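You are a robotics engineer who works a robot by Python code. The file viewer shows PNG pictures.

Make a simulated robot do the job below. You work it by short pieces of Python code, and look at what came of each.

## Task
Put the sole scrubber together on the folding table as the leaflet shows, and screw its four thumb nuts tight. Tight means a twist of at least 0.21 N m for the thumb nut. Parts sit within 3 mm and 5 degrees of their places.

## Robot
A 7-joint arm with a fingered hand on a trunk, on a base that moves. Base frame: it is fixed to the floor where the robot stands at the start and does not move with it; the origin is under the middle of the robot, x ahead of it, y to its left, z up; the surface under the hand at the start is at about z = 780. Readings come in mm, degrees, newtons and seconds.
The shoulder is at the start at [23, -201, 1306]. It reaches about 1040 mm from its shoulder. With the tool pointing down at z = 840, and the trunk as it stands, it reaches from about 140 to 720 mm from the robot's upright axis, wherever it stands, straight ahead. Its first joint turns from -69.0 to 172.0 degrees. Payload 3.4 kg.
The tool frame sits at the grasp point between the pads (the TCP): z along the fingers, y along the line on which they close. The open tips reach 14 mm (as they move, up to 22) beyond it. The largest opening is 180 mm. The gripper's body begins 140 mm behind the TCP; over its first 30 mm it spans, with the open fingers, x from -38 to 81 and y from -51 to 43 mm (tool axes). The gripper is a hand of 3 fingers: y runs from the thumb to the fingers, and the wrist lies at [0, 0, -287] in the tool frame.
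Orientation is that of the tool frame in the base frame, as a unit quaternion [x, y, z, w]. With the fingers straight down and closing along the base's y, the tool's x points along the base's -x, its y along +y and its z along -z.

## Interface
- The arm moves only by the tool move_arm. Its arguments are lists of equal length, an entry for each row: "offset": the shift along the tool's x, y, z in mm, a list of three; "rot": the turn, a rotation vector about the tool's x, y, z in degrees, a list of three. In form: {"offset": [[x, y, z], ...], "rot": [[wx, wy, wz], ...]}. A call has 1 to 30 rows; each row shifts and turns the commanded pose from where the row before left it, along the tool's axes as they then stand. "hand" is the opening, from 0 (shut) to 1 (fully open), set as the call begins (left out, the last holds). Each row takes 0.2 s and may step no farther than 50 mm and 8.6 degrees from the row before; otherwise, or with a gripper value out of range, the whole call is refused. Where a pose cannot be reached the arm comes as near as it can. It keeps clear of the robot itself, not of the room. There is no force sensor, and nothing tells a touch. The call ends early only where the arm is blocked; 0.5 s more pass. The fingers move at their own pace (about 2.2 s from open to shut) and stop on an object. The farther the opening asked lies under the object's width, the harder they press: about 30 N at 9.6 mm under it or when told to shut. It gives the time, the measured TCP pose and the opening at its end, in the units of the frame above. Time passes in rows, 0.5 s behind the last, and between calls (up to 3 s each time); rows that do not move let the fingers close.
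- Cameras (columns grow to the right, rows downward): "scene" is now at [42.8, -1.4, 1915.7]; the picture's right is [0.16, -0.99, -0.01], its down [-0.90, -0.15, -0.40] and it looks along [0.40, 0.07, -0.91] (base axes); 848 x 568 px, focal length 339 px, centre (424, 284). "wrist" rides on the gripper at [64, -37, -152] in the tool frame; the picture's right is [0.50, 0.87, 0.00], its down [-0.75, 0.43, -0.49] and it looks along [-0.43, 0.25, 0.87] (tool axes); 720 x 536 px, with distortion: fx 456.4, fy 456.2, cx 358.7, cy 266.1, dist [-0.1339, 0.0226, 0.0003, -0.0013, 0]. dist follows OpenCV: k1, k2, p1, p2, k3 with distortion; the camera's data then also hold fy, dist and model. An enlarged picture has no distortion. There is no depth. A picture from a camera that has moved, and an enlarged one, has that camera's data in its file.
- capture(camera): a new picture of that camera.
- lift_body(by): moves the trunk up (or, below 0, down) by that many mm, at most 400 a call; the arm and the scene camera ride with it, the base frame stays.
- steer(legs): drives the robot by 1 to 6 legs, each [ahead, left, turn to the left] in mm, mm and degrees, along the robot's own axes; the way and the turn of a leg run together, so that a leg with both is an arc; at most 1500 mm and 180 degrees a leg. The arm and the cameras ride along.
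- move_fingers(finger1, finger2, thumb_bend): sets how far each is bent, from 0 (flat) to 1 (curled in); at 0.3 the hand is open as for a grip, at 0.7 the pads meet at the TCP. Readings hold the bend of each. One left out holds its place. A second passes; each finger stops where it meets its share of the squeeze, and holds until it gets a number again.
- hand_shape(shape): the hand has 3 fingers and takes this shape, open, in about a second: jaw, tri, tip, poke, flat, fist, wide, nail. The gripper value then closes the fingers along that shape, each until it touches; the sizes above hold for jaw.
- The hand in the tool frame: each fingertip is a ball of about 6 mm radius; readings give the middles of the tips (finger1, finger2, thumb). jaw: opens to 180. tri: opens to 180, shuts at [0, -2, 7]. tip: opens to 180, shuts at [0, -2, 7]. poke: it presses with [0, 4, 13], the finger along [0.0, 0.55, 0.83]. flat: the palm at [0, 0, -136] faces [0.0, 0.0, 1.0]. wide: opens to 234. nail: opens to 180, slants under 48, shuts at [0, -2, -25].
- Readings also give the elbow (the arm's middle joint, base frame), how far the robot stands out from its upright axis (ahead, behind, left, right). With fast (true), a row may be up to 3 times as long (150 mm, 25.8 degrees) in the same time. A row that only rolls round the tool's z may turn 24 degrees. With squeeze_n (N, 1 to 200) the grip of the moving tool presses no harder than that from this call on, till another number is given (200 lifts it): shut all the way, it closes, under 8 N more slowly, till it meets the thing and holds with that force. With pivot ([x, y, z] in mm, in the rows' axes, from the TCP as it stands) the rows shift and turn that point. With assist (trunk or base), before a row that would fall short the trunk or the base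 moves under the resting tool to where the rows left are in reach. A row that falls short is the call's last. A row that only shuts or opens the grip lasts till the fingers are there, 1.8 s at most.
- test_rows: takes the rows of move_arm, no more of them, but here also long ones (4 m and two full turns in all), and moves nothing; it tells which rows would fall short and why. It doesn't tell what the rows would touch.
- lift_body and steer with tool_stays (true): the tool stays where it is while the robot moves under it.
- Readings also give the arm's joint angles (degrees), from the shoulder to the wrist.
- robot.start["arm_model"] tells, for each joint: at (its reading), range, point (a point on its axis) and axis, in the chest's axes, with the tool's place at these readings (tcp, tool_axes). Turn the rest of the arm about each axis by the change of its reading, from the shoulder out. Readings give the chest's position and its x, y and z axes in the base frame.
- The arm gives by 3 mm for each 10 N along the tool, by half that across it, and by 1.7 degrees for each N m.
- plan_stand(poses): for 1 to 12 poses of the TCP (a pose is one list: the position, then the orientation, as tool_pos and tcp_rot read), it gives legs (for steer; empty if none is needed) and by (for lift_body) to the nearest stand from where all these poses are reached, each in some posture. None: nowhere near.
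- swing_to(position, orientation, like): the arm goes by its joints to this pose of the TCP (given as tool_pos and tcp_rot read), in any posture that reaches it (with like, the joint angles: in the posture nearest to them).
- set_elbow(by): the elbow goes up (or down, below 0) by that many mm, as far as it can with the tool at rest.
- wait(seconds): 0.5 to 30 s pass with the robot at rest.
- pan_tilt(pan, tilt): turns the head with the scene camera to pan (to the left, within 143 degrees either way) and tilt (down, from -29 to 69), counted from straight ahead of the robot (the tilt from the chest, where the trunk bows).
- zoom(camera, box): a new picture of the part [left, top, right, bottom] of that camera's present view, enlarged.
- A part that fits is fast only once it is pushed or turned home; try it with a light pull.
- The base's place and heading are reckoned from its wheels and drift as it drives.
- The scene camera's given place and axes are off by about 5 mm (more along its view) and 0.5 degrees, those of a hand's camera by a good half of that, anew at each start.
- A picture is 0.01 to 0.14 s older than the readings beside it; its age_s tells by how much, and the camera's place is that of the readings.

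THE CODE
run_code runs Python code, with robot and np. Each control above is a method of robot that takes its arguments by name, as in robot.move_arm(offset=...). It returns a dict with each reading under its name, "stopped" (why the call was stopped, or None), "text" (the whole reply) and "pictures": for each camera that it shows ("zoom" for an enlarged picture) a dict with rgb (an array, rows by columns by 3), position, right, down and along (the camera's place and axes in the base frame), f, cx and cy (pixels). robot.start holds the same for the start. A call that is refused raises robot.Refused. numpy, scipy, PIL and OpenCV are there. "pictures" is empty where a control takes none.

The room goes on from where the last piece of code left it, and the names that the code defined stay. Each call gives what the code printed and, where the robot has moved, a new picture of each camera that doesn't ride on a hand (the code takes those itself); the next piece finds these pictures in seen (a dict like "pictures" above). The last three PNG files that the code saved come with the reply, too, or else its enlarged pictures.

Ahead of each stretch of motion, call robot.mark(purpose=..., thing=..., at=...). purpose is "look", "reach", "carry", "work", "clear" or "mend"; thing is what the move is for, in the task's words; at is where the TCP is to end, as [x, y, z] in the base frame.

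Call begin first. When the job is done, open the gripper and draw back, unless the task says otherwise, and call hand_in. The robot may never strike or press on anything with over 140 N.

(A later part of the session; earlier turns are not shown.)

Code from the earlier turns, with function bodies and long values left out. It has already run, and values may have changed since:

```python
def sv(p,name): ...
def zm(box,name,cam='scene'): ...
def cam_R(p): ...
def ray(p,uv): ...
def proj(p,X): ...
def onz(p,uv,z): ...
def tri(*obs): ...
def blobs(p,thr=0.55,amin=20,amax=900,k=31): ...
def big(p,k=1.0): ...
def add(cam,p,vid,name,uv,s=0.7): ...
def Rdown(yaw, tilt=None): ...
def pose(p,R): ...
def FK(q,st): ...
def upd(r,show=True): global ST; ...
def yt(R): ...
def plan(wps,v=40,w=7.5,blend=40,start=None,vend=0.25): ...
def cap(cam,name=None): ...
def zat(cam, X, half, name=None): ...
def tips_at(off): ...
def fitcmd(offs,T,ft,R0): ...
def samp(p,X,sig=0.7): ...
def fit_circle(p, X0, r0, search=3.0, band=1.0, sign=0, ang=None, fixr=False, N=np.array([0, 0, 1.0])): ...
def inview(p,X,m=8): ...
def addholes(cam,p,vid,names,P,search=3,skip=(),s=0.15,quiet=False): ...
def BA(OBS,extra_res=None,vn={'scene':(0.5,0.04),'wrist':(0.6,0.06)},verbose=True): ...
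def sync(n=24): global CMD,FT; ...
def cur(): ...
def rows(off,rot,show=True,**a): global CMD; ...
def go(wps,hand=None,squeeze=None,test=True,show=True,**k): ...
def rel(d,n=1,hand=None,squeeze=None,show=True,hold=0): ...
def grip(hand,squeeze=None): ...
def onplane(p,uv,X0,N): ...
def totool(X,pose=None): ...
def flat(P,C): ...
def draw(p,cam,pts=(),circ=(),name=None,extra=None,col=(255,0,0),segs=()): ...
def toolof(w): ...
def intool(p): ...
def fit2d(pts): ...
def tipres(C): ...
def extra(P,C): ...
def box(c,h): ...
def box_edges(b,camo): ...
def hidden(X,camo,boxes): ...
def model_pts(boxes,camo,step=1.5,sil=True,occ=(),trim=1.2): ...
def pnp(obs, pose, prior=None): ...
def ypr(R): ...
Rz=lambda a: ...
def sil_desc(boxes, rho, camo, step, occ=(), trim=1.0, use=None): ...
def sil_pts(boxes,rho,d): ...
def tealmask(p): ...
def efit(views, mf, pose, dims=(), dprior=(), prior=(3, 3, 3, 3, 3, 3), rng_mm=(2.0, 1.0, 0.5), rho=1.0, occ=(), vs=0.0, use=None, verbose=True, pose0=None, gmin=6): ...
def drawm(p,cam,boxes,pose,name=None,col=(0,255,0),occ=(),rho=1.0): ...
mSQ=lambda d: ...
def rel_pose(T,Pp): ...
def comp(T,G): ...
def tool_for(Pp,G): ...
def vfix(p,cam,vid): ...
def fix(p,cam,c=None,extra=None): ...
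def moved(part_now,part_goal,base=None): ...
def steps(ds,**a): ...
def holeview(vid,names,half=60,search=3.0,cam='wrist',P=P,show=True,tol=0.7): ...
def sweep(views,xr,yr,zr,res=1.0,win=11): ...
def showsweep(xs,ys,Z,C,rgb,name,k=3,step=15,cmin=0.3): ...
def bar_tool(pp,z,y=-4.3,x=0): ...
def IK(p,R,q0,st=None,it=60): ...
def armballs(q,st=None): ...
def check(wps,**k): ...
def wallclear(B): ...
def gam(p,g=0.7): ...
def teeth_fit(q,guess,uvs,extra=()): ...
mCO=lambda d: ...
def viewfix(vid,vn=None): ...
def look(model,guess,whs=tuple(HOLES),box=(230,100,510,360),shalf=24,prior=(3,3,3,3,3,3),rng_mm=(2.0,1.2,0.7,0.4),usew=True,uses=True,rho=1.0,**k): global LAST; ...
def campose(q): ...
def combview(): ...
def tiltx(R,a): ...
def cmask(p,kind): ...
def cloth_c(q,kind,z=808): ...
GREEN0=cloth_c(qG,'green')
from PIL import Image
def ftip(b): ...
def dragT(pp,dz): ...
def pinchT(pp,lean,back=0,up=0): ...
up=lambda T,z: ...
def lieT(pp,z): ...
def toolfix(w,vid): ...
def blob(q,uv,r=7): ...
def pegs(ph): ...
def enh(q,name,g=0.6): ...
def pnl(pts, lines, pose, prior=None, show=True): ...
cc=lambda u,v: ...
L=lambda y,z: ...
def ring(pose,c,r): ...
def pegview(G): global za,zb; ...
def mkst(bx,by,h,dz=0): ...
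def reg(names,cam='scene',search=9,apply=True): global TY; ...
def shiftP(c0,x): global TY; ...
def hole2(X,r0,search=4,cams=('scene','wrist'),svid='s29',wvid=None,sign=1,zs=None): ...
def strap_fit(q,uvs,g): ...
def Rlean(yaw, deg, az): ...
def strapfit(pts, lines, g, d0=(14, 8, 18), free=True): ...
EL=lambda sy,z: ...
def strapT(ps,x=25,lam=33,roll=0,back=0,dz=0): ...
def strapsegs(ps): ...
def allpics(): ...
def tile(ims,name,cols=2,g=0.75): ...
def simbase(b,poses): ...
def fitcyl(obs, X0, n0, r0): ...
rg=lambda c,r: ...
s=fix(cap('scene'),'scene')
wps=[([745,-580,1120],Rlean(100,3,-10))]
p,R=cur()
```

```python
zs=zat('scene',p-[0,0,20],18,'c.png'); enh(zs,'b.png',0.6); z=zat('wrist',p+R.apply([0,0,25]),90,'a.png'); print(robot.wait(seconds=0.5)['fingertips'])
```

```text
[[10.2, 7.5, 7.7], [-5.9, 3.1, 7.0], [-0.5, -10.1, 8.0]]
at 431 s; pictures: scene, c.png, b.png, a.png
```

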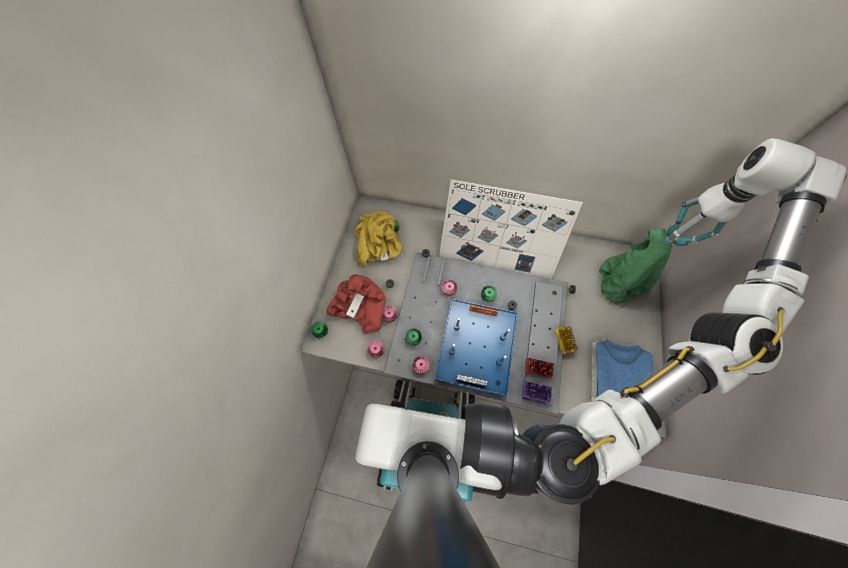

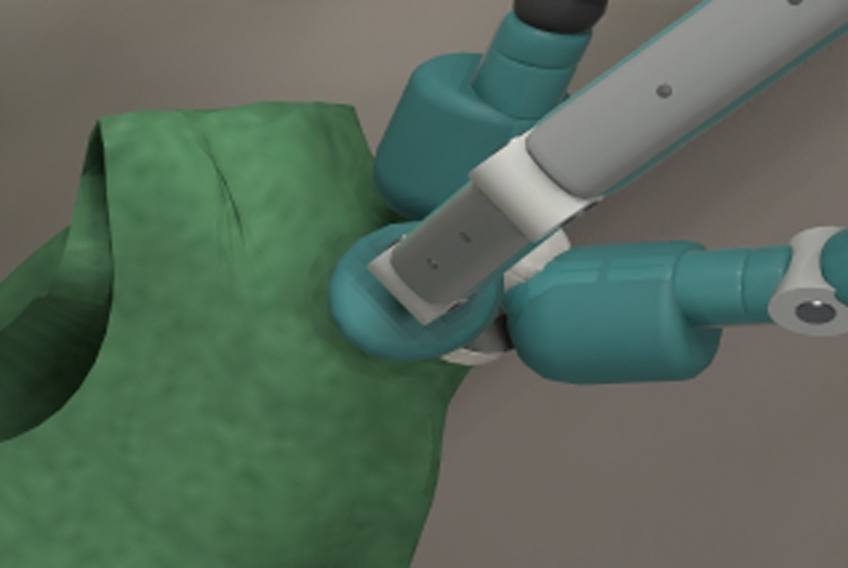

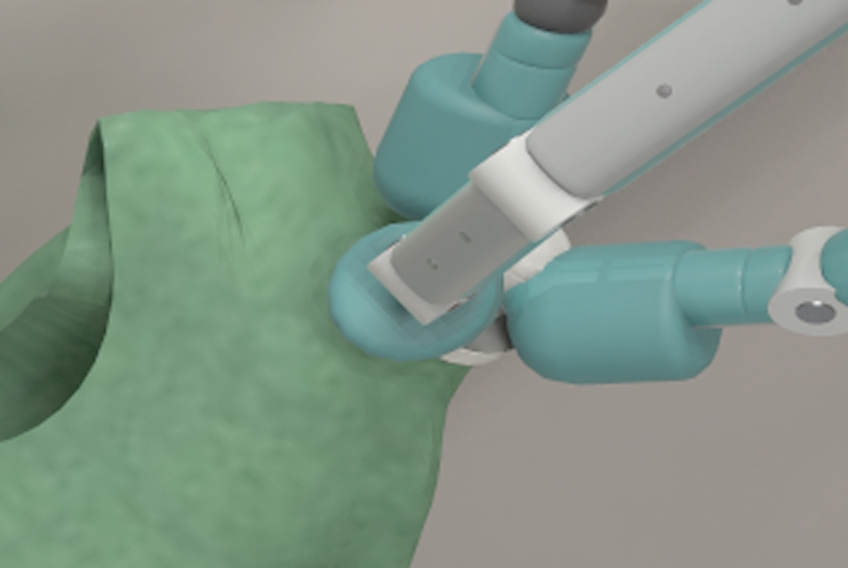

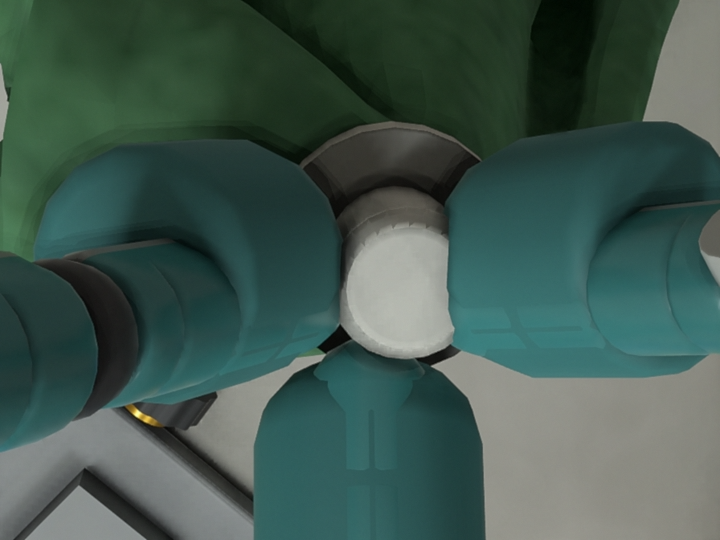

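```python
wps=[([740,-570,1230],Rlean(100,14,-30))]
check(wps,v=48,w=7,vend=1)
robot.mark(purpose='work',thing='white plug (free it from the green shirt)',at=[740,-570,1230])
r=go(wps,v=48,w=7,vend=1)
p,R=cur()
w=cap('wrist','a.png'); z=zat('wrist',p+R.apply([0,0,10]),70,'b.png'); zs=zat('scene',p-[0,0,150],110,'c.png')
```

```text
rows 4 q end [ 100.   61.  -67.   56. -110.  105.  -20.] err 0.0 clear {'right': (73, 'wrist'), 'left': (710, 'upper'), 'far': (121, 'cam'), 'table': (477, 'elbow')} | every row is in reach
t 432.2 stop None pos [740.7, -568.3, 1229.9] yaw/tilt (100.21, [-6.75, -12.02, -0.0]) gap 5.0 bend [0.67, 0.7, 0.69] 
  tips [[9.3, 7.9, 7.9], [-5.1, 1.8, 6.9], [0.2, -10.0, 6.9]] 
  q [100.2, 60.5, -66.9, 56.0, -110.5, 105.5, -19.5] elb [356.0, -520.0, 1355.8] base [119.6, -0.2, -0.0] chest [128.1, -6.7, 1309.2]
  cmd [ 740. -570. 1230.] (100.0, [-7.0, -12.12, -0.0]) meas-cmd [ 0.7  1.7 -0.1] [0.2  0.14 0.22]
at 434 s; pictures: scene, a.png, b.png, c.png
```

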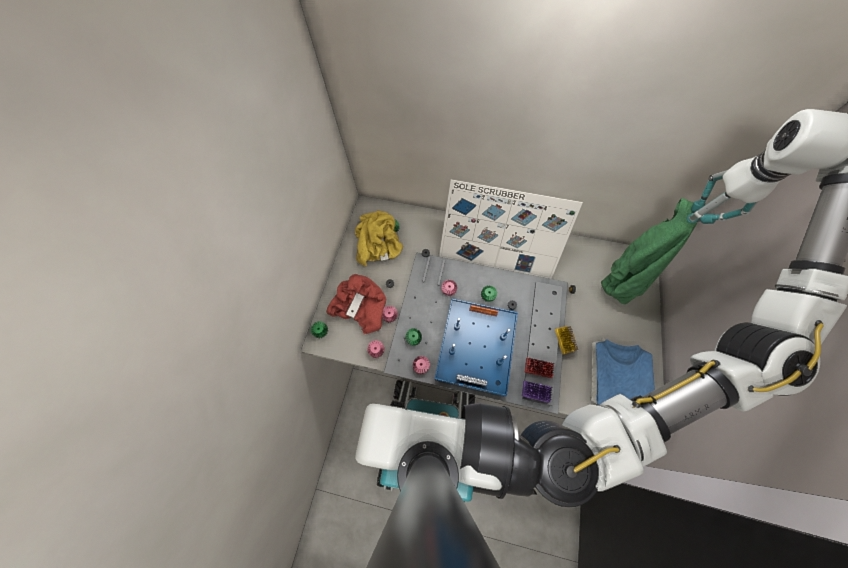

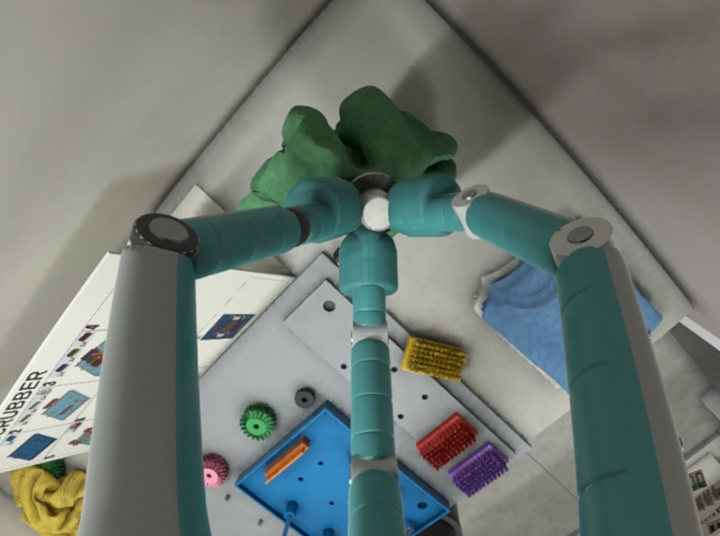

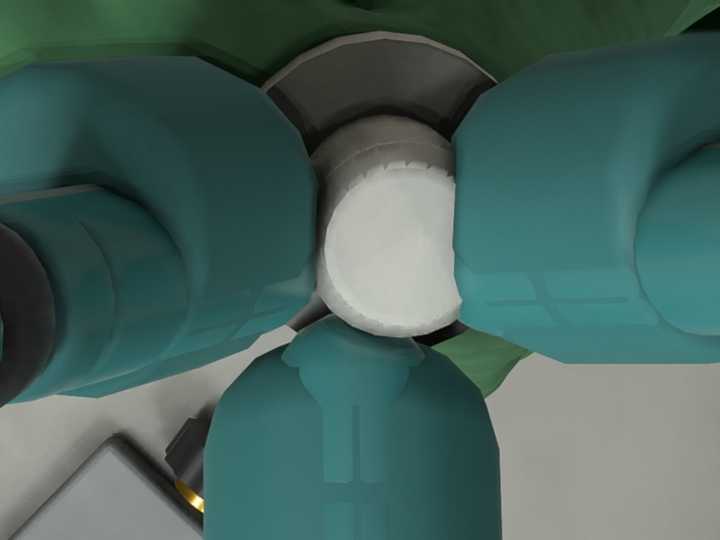

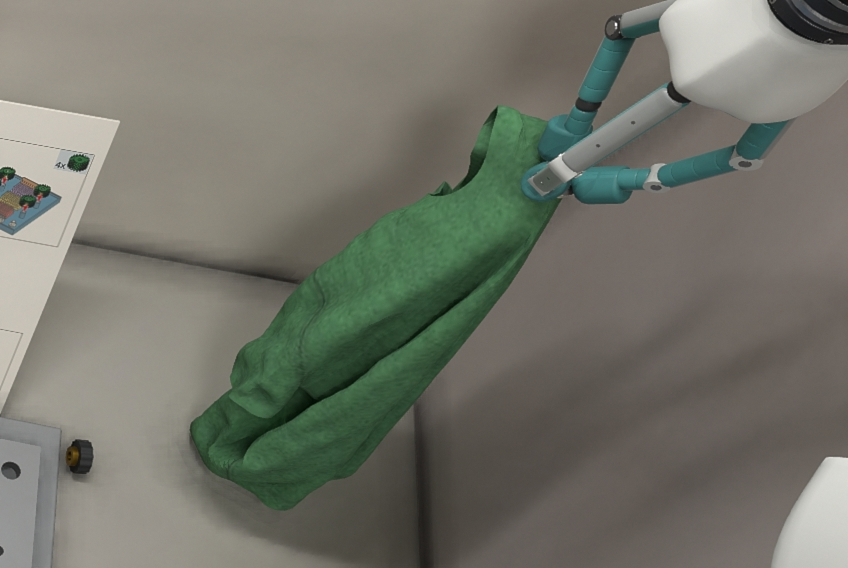

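```python
zs=zat('scene',p-[0,0,20],18,'c.png'); z=zat('wrist',p+R.apply([0,0,25]),110,'a.png')
```

```text
at 434 s; pictures: c.png, a.png
```

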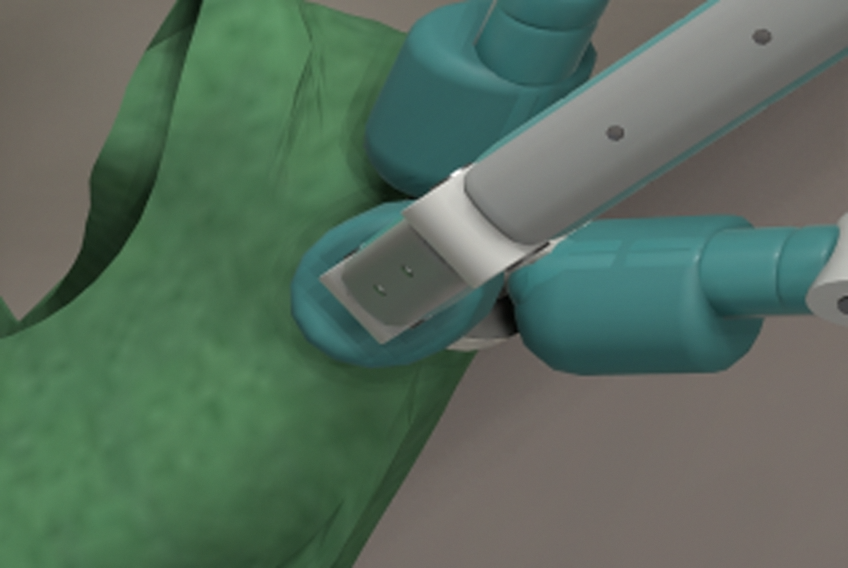

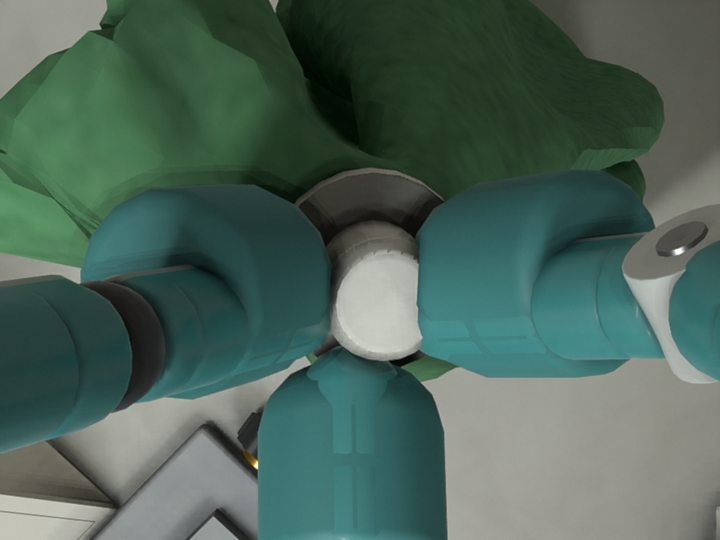

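```python
robot.mark(purpose='work',thing='white plug (shake the green shirt off)',at=[740,-570,1230])
r=steps([[0,0,-110],[0,0,110],[0,0,-110],[0,0,110],[0,0,0]],fast=True)
p,R=cur()
w=cap('wrist','a.png'); z=zat('wrist',p+R.apply([0,0,10]),70,'b.png'); zs=zat('scene',p-[0,0,150],110,'c.png')
```

```text
t 436.1 stop None pos [738.6, -573.6, 1230.4] yaw/tilt (100.21, [-6.77, -11.85, -0.0]) gap 6.6 bend [0.68, 0.7, 0.68] 
  tips [[9.3, 7.9, 7.9], [-4.9, 2.5, 6.6], [0.2, -10.0, 6.9]] 
  q [99.6, 60.6, -65.2, 55.4, -111.6, 106.0, -20.6] elb [356.7, -520.7, 1355.9] base [119.6, -0.2, -0.0] chest [128.0, -6.8, 1309.1]
  cmd [ 740. -570. 1230.] (100.0, [-7.0, -12.12, -0.0]) meas-cmd [-1.4 -3.6  0.4] [0.19 0.3  0.21]
at 438 s; pictures: scene, a.png, b.png, c.png
```

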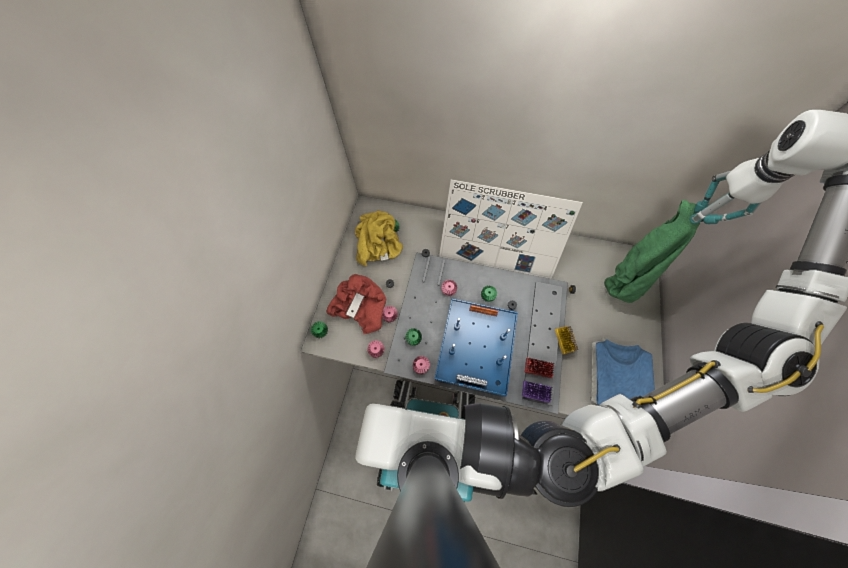

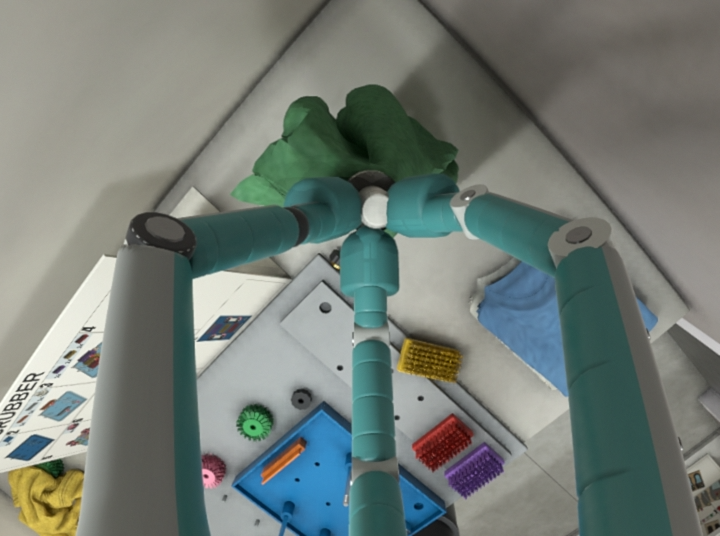

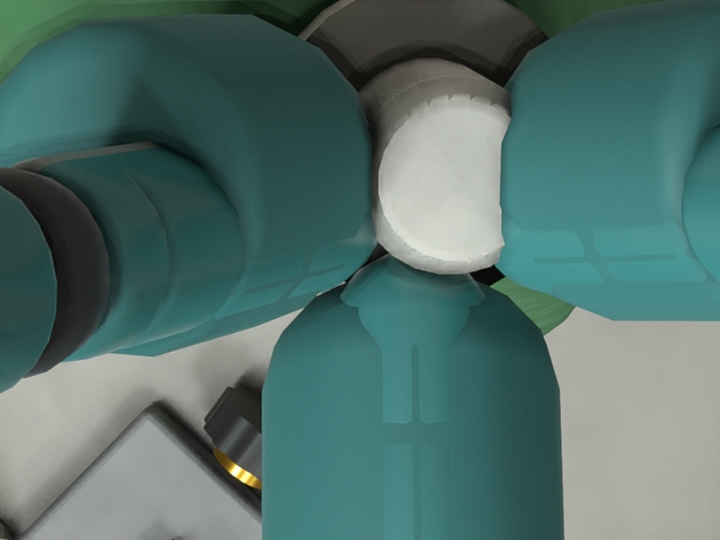

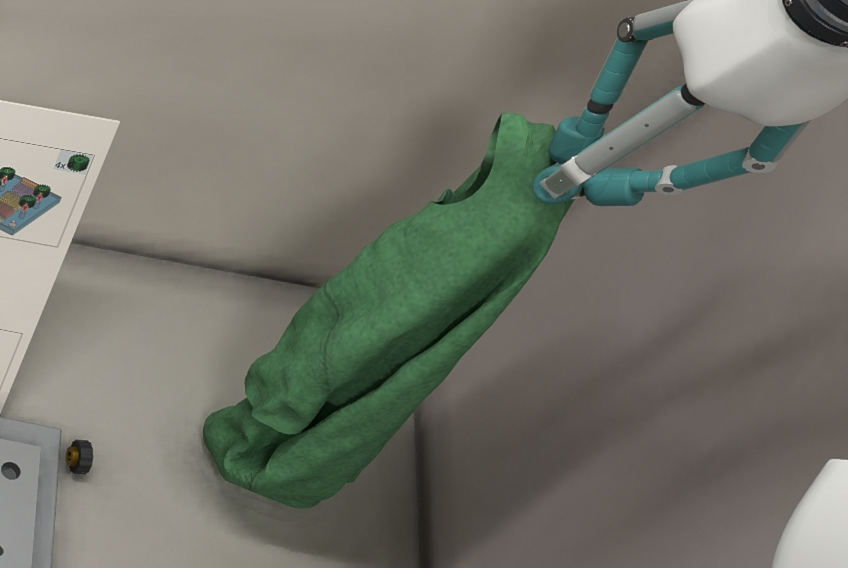

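```python
for tgt,Rr in (([760,-545,1200],Rlean(100,70,10)),([760,-545,1200],Rlean(60,70,10)),([760,-545,1200],Rlean(140,70,10)),([770,-530,1200],Rlean(100,85,15))):
    check([(tgt,Rr)],v=20,w=6)
```

```text
rows 13 q end [ 73.  97. -83.  95. -39.  15. -53.] err 0.2 clear {'right': (41, 'wrist'), 'left': (716, 'upper'), 'far': (158, 'cam'), 'table': (425, 'wrist')} | every row is in reach
rows 15 q end [ 68.  98. -79.  95. -37.  14. -15.] err 0.2 clear {'right': (27, 'wrist'), 'left': (716, 'upper'), 'far': (157, 'cam'), 'table': (424, 'wrist')} | every row is in reach
rows 14 q end [ 77.  97. -86.  95. -42.  16. -91.] err 0.2 clear {'right': (43, 'fore'), 'left': (716, 'upper'), 'far': (156, 'cam'), 'table': (426, 'wrist')} | every row is in reach
rows 15 q end [ 131.  100. -143.  106.   35.    8. -131.] err 0.2 clear {'right': (37, 'wrist'), 'left': (716, 'upper'), 'far': (158, 'cam'), 'table': (355, 'wrist')} | every row is in reach
at 438 s; pictures: scene
```

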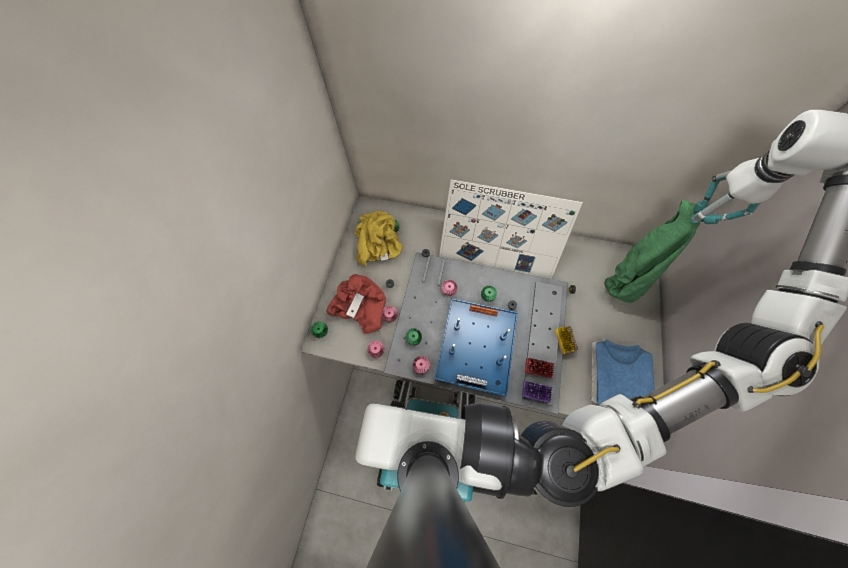

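```python
cpos=np.array(seen['scene']['position']); tgt=np.array([760,-535,1200.])
for yw in (40,60,80,100,120,140,160):
    Rr=Rlean(yw,60,8); d=Rr.inv().apply(cpos-tgt); d/=np.linalg.norm(d); print(yw,round(np.degrees(np.arctan2(d[1],d[0]))%360),round(np.degrees(np.arccos(-d[2]))))
check([(tgt,Rlean(135,60,8))],v=20,w=6)
```

```text
40 153 42
60 173 42
80 193 42
100 213 42
120 233 42
140 253 42
160 273 42
rows 12 q end [ 72.  94. -70.  92. -73.  33. -55.] err 0.0 clear {'right': (47, 'elbow'), 'left': (716, 'upper'), 'far': (156, 'cam'), 'table': (461, 'elbow')} | every row is in reach
at 438 s; pictures: scene
```

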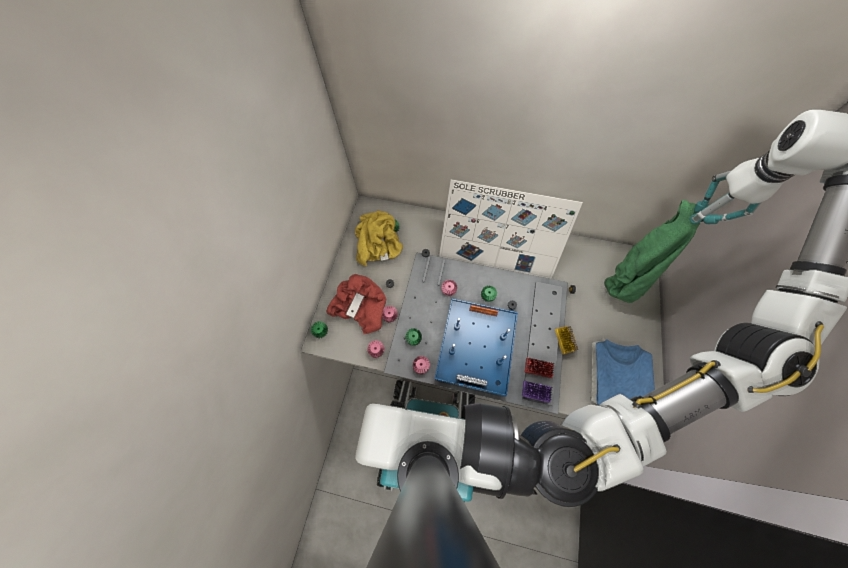

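```python
wps=[(tgt,Rlean(100,60,8))]; check(wps,v=20,w=6)
robot.mark(purpose='work',thing='white plug (free it from the green shirt)',at=tgt.tolist())
r=go(wps,v=20,w=6)
p,R=cur()
w=cap('wrist','a.png'); z=zat('scene',p+[0,0,-10],25,'b.png'); zs=zat('scene',p-[0,0,150],110,'c.png')
```

```text
rows 11 q end [ 69.  94. -67.  92. -73.  33. -20.] err 0.0 clear {'right': (47, 'elbow'), 'left': (716, 'upper'), 'far': (158, 'cam'), 'table': (460, 'elbow')} | every row is in reach
t 440.7 stop None pos [758.7, -536.0, 1200.7] yaw/tilt (99.93, [8.23, -59.43, 0.0]) gap 4.5 bend [0.67, 0.71, 0.69] 
  tips [[9.3, 7.9, 7.9], [-3.9, 2.3, 6.5], [0.1, -9.5, 6.8]] 
  q [68.5, 93.8, -65.3, 92.1, -74.7, 33.6, -18.5] elb [152.9, -585.3, 1317.8] base [119.6, -0.2, -0.0] chest [127.5, -7.9, 1305.3]
  cmd [ 760. -535. 1200.] (100.0, [8.35, -59.42, 0.0]) meas-cmd [-1.3 -1.   0.7] [-0.04  0.   -0.09]
at 443 s; pictures: scene, a.png, b.png, c.png
```

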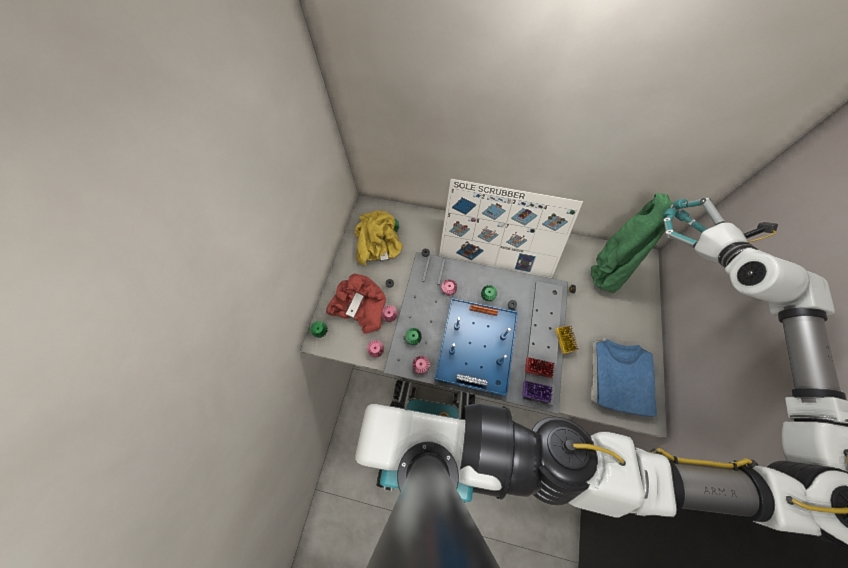

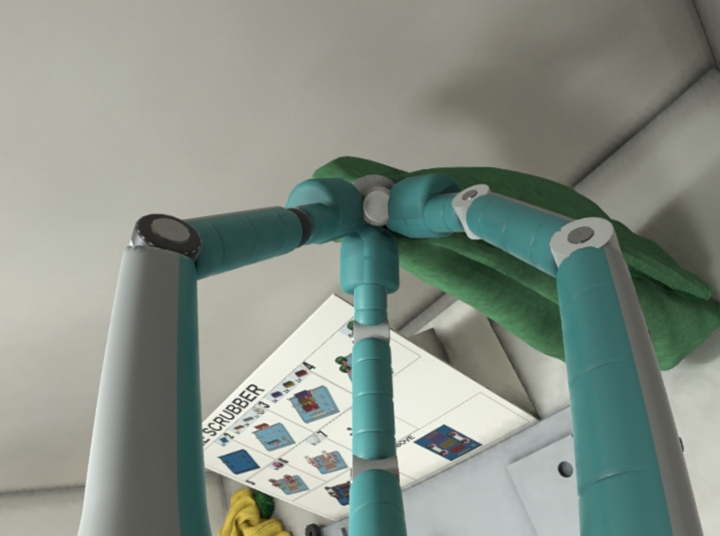

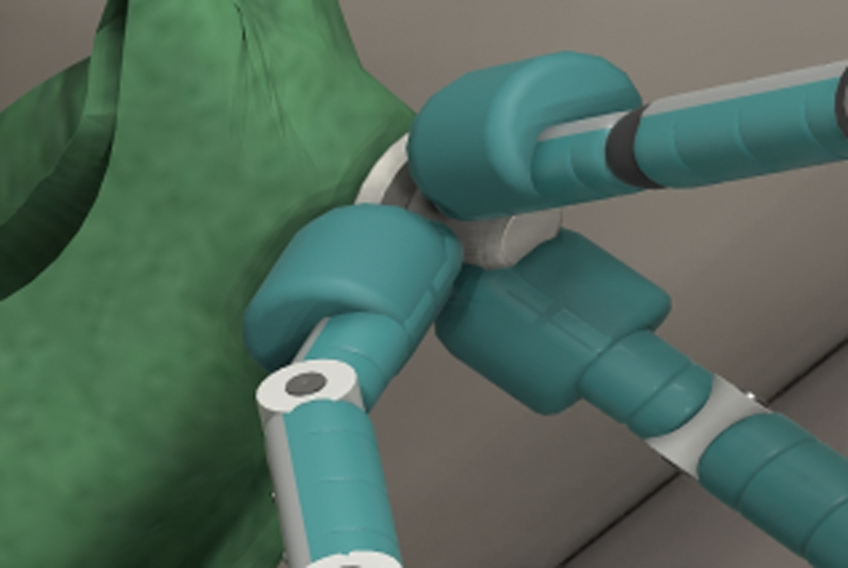

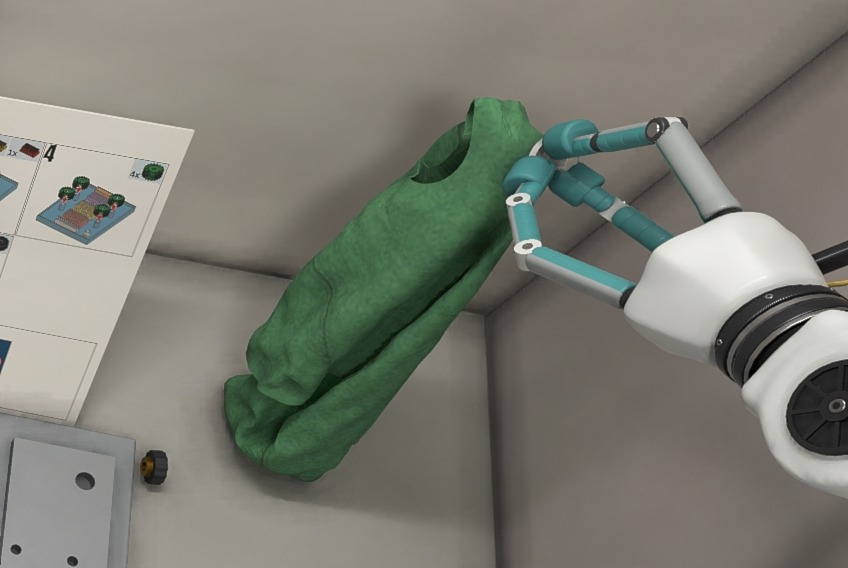

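```python
z0=zat('scene',p+[0,0,-10],25); r=upd(robot.wait(seconds=8))
z=zat('scene',p+[0,0,-10],25,'b.png'); z2=zat('wrist',p+R.apply([0,0,25]),110,'a.png')
Image.fromarray((z0['rgb']//2+z['rgb']//2)).save('c.png')
```

```text
t 450.9 stop None pos [760.2, -536.6, 1198.6] yaw/tilt (99.93, [8.23, -59.43, 0.0]) gap 5.2 bend [0.67, 0.7, 0.69] 
  tips [[10.0, 8.4, 8.2], [-6.0, 2.9, 6.8], [-0.2, -9.9, 8.2]] 
  q [68.6, 93.6, -65.2, 92.0, -74.7, 33.7, -18.5] elb [157.4, -587.5, 1314.2] base [119.6, -0.2, -0.0] chest [127.6, -7.9, 1305.3]
at 451 s; pictures: scene, b.png, a.png, c.png
```

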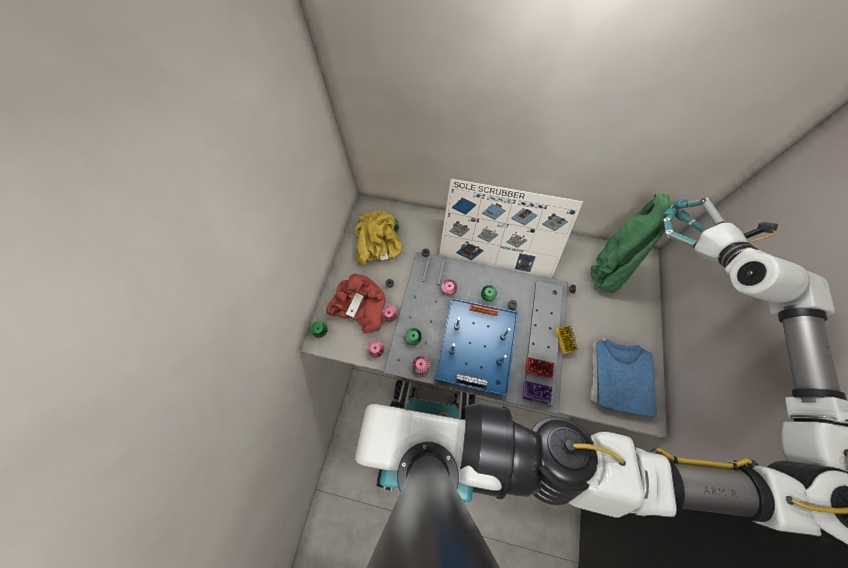

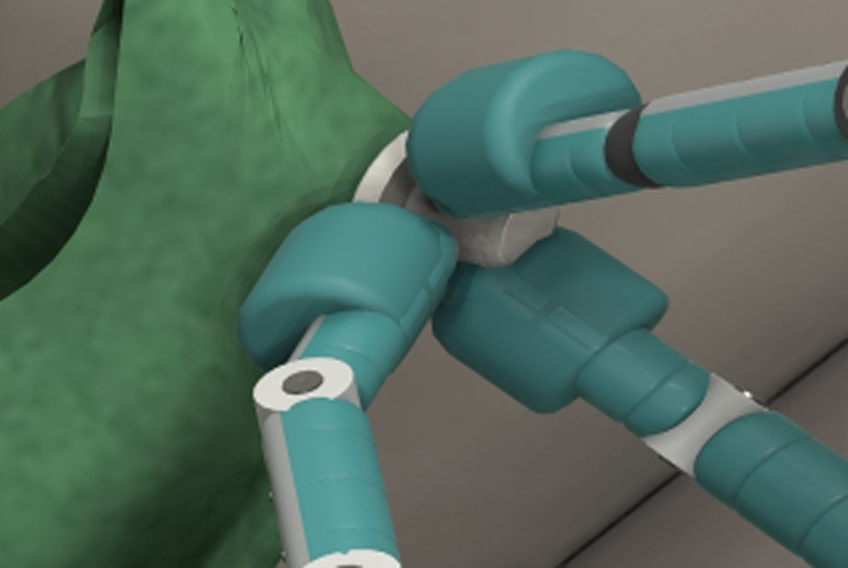

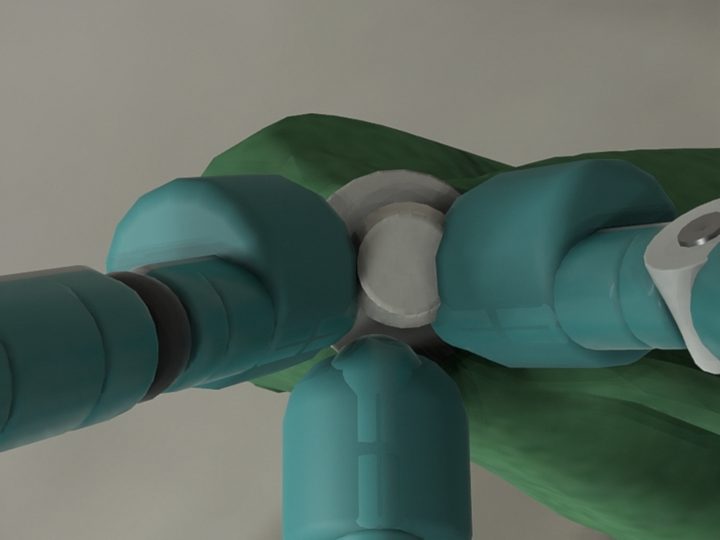

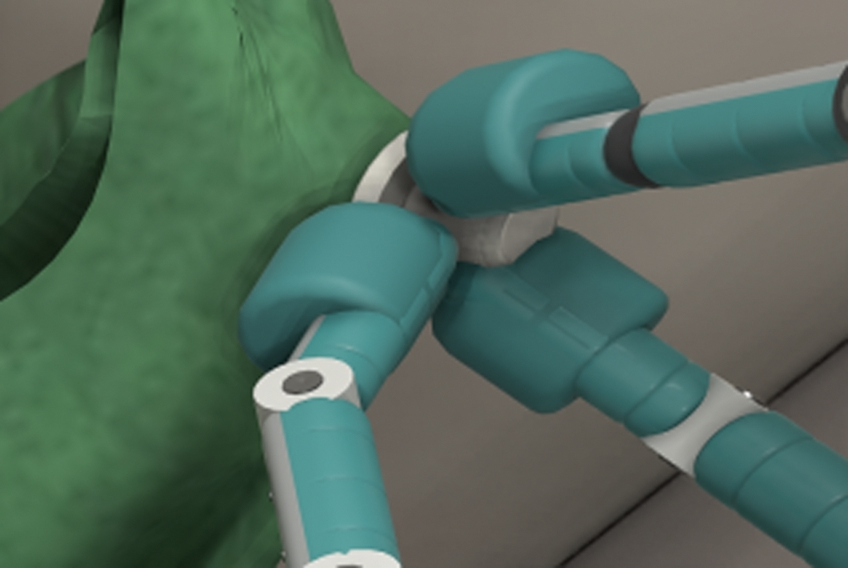

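```python
p,R=cur()
for d in ([0,10,100],[0,10,-50]): check([(p+d,R)])
robot.mark(purpose='work',thing='white plug (shake the green shirt off)',at=(p+[0,10,100]).tolist())
r=steps([[0,10,100],[0,0,0],[0,0,-148],[0,0,148],[0,0,-148],[0,0,148],[0,0,-148],[0,0,148],[0,0,0]],fast=True)
p,R=cur()
w=cap('wrist','a.png'); z=zat('scene',p+[0,0,-10],25,'b.png'); zs=zat('scene',p-[0,0,150],110,'c.png')
```

```text
rows 5 q end [ 77.  89. -55.  89. -82.  51. -12.] err 0.2 clear {'right': (46, 'elbow'), 'left': (733, 'upper'), 'far': (255, 'cam'), 'table': (481, 'hand')} | every row is in reach
rows 4 q end [ 65.  94. -70.  94. -74.  26. -20.] err 0.1 clear {'right': (46, 'elbow'), 'left': (733, 'upper'), 'far': (255, 'cam'), 'table': (414, 'hand')} | every row is in reach
t 454.0 stop None pos [757.1, -530.1, 1300.7] yaw/tilt (99.93, [8.4, -59.41, 0.0]) gap 7.0 bend [0.69, 0.69, 0.68] 
  tips [[8.4, 4.3, 7.2], [-7.8, 4.7, 7.1], [0.2, -8.9, 6.7]] 
  q [67.0, 89.6, -45.8, 88.9, -81.1, 51.2, -12.6] elb [177.1, -584.5, 1314.8] base [119.6, -0.2, -0.0] chest [127.6, -7.6, 1305.5]
  cmd [ 760. -525. 1300.] (100.0, [8.35, -59.42, 0.0]) meas-cmd [-2.9 -5.1  0.7] [ 0.1   0.01 -0.01]
at 454 s; pictures: scene, a.png, b.png, c.png
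```

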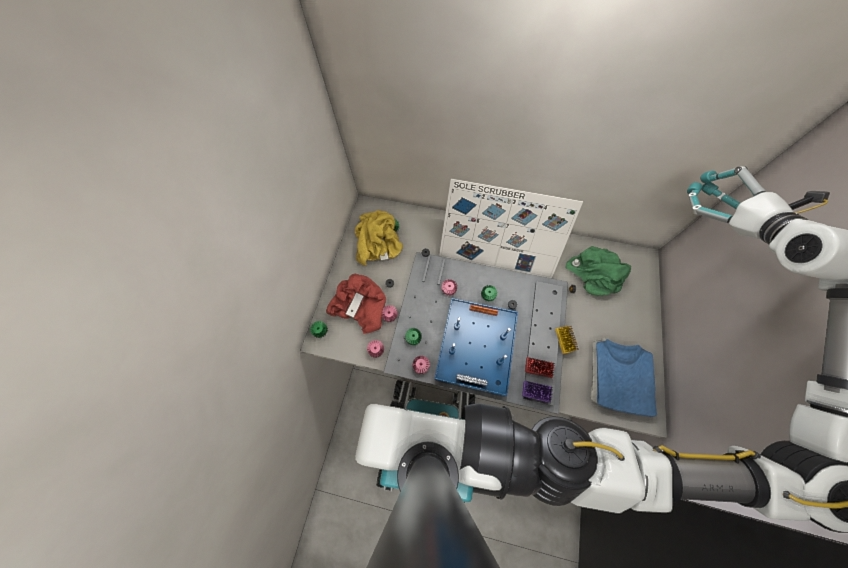

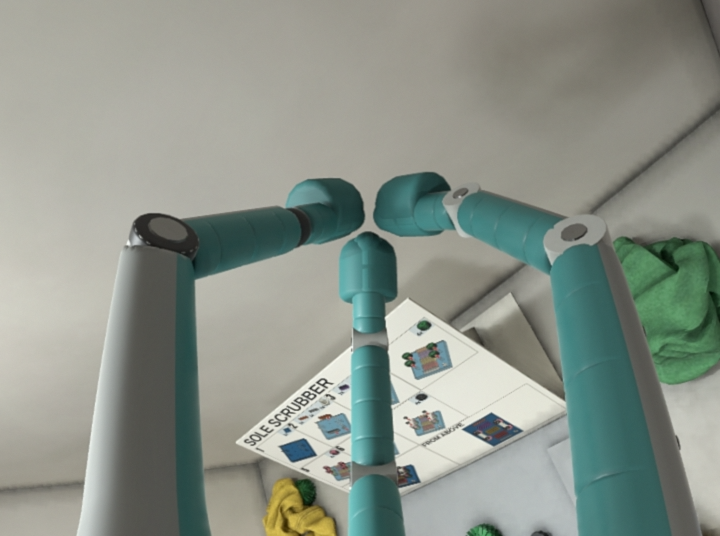

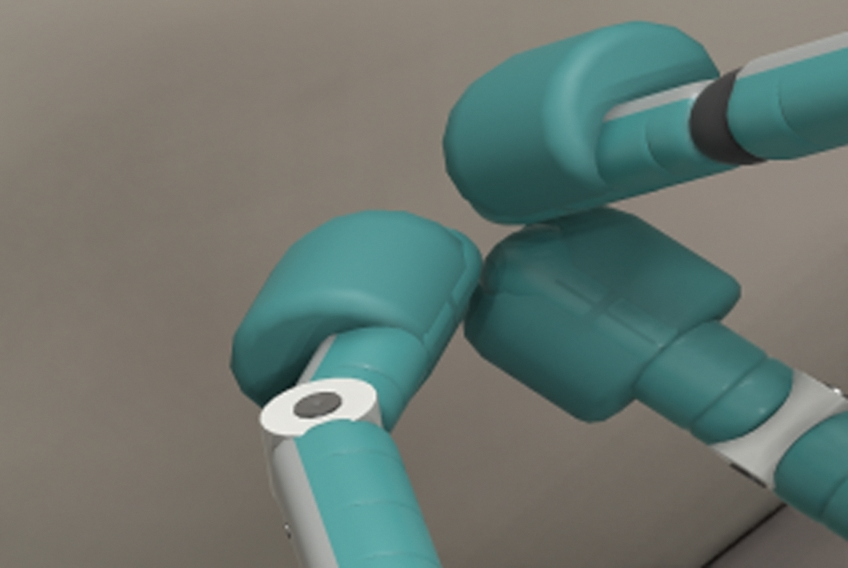

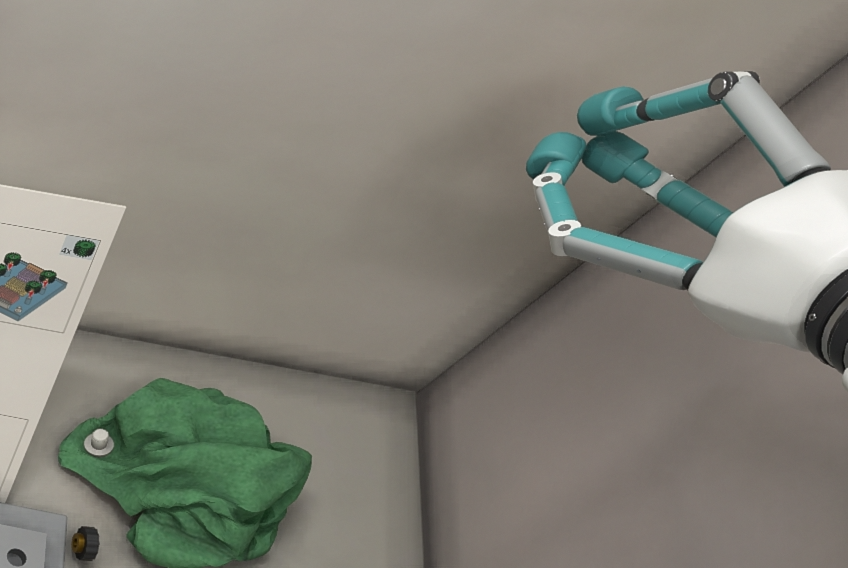

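```python
s=fix(cap('scene'),'scene'); X=onz(s,(576,262),810); print(X)
zs=zat('scene',X,18,'b.png'); zs2=zat('scene',X+[0,-70,0],55,'c.png')
```

```text
[ 800.25 -437.69  810.  ]
at 454 s; pictures: b.png, c.png
```

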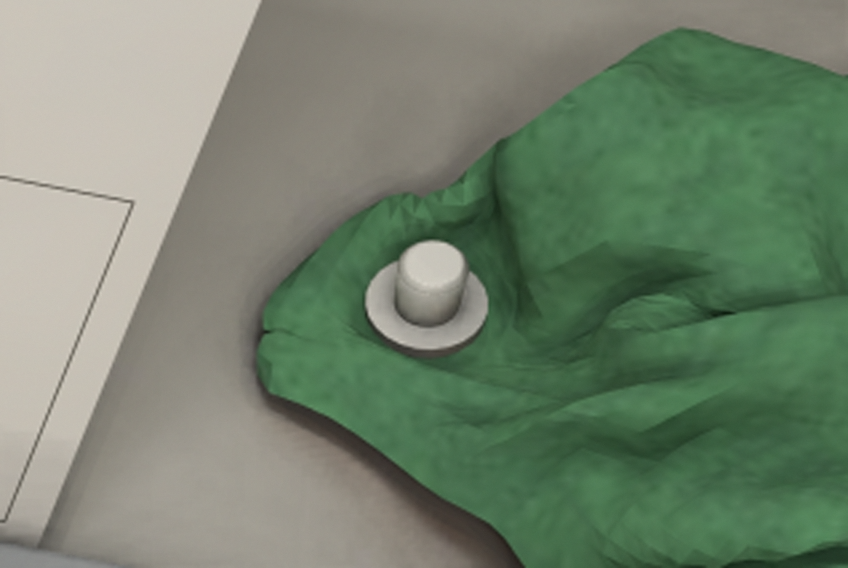

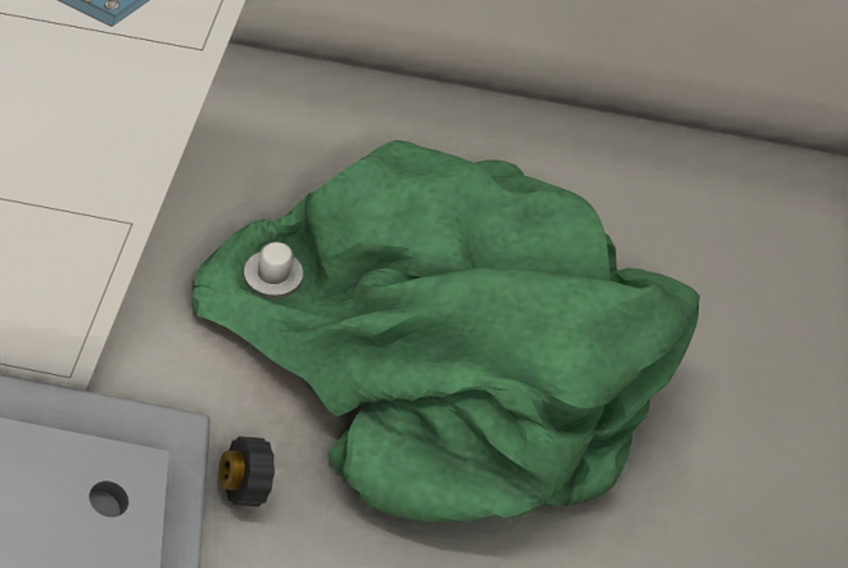

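```python
q2=fix(zs2,'scene'); print(cloth_c(q2,'green'),GREEN0)
qs=fix(zs,'scene')
for zz in (795,805,815):
    c=onz(qs,(427,303),zz); a=onz(qs,(366,303),zz); b=onz(qs,(488,303),zz); print(zz,c,np.linalg.norm(a-b), proj(qs,c+[0,0,16]))
print([onz(qs,u,800) for u in ((265,335),(600,380),(800,370))])
for zz in (950,1000,1050): print(onz(s,(583,201),zz))
print(onz(s,(552,278),785))
```

```text
(array([ 778.96, -523.95,  808.  ]), array([ 679.68, -633.03,  808.  ]), array([ 878.33, -401.43,  808.  ])) (array([ 736.91, -583.44,  808.  ]), array([ 623.26, -691.26,  808.  ]), array([ 856.  , -473.14,  808.  ]))
795 [ 804.09 -444.26  795.  ] 27.881741121895775 [454.87 271.22]
805 [ 798.34 -440.33  805.  ] 27.633911100808962 [455.13 270.93]
815 [ 792.6 -436.4  815. ] 27.38608107972205 [455.38 270.64]
[array([ 787.13, -405.9 ,  800.  ]), array([ 787.47, -480.73,  800.  ]), array([ 797.16, -525.4 ,  800.  ])]
[ 962.33 -408.5   950.  ]
[ 920.85 -387.55 1000.  ]
[ 879.37 -366.6  1050.  ]
[ 734.68 -361.04  785.  ]
at 454 s; pictures: none, as the robot has not moved
```

```python
wps=[([770,-500,1050],Rlean(40,15,0)),([790,-455,895],Rdown(-5))]
check(wps)
robot.mark(purpose='mend',thing='white plug (caught in the green shirt)',at=[790,-455,895])
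r=go(wps,hand=0.22)
Xp=np.array([798,-440,810.])
w=cap('wrist','a.png'); z=zat('wrist',Xp+[0,-10,0],100,'b.png'); zs=zat('scene',Xp,22,'c.png')
```

```text
rows 19 q end [  68.   43.  -56.   41. -114.   89.   88.] err 0.2 clear {'right': (50, 'elbow'), 'left': (693, 'upper'), 'far': (104, 'wrist'), 'table': (242, 'hand')} | every row is in reach
t 459.0 stop None pos [789.7, -455.8, 892.4] yaw/tilt (-4.81, [0.01, 0.23, 0.0]) gap 40.4 bend [0.61, 0.61, 0.61] 
  tips [[22.4, 13.1, 7.2], [-23.5, 12.8, 6.3], [0.0, -25.5, 7.9]] 
  q [67.9, 42.9, -55.3, 40.6, -115.0, 89.1, 87.8] elb [430.5, -440.3, 1205.9] base [119.6, -0.2, -0.0] chest [129.4, -6.4, 1305.8]
  cmd [ 790. -455.  895.] (-5.0, [0.0, 0.0, 0.0]) meas-cmd [-0.3 -0.8 -2.6] [0.01 0.23 0.19]
at 459 s; pictures: scene, a.png, b.png, c.png
```

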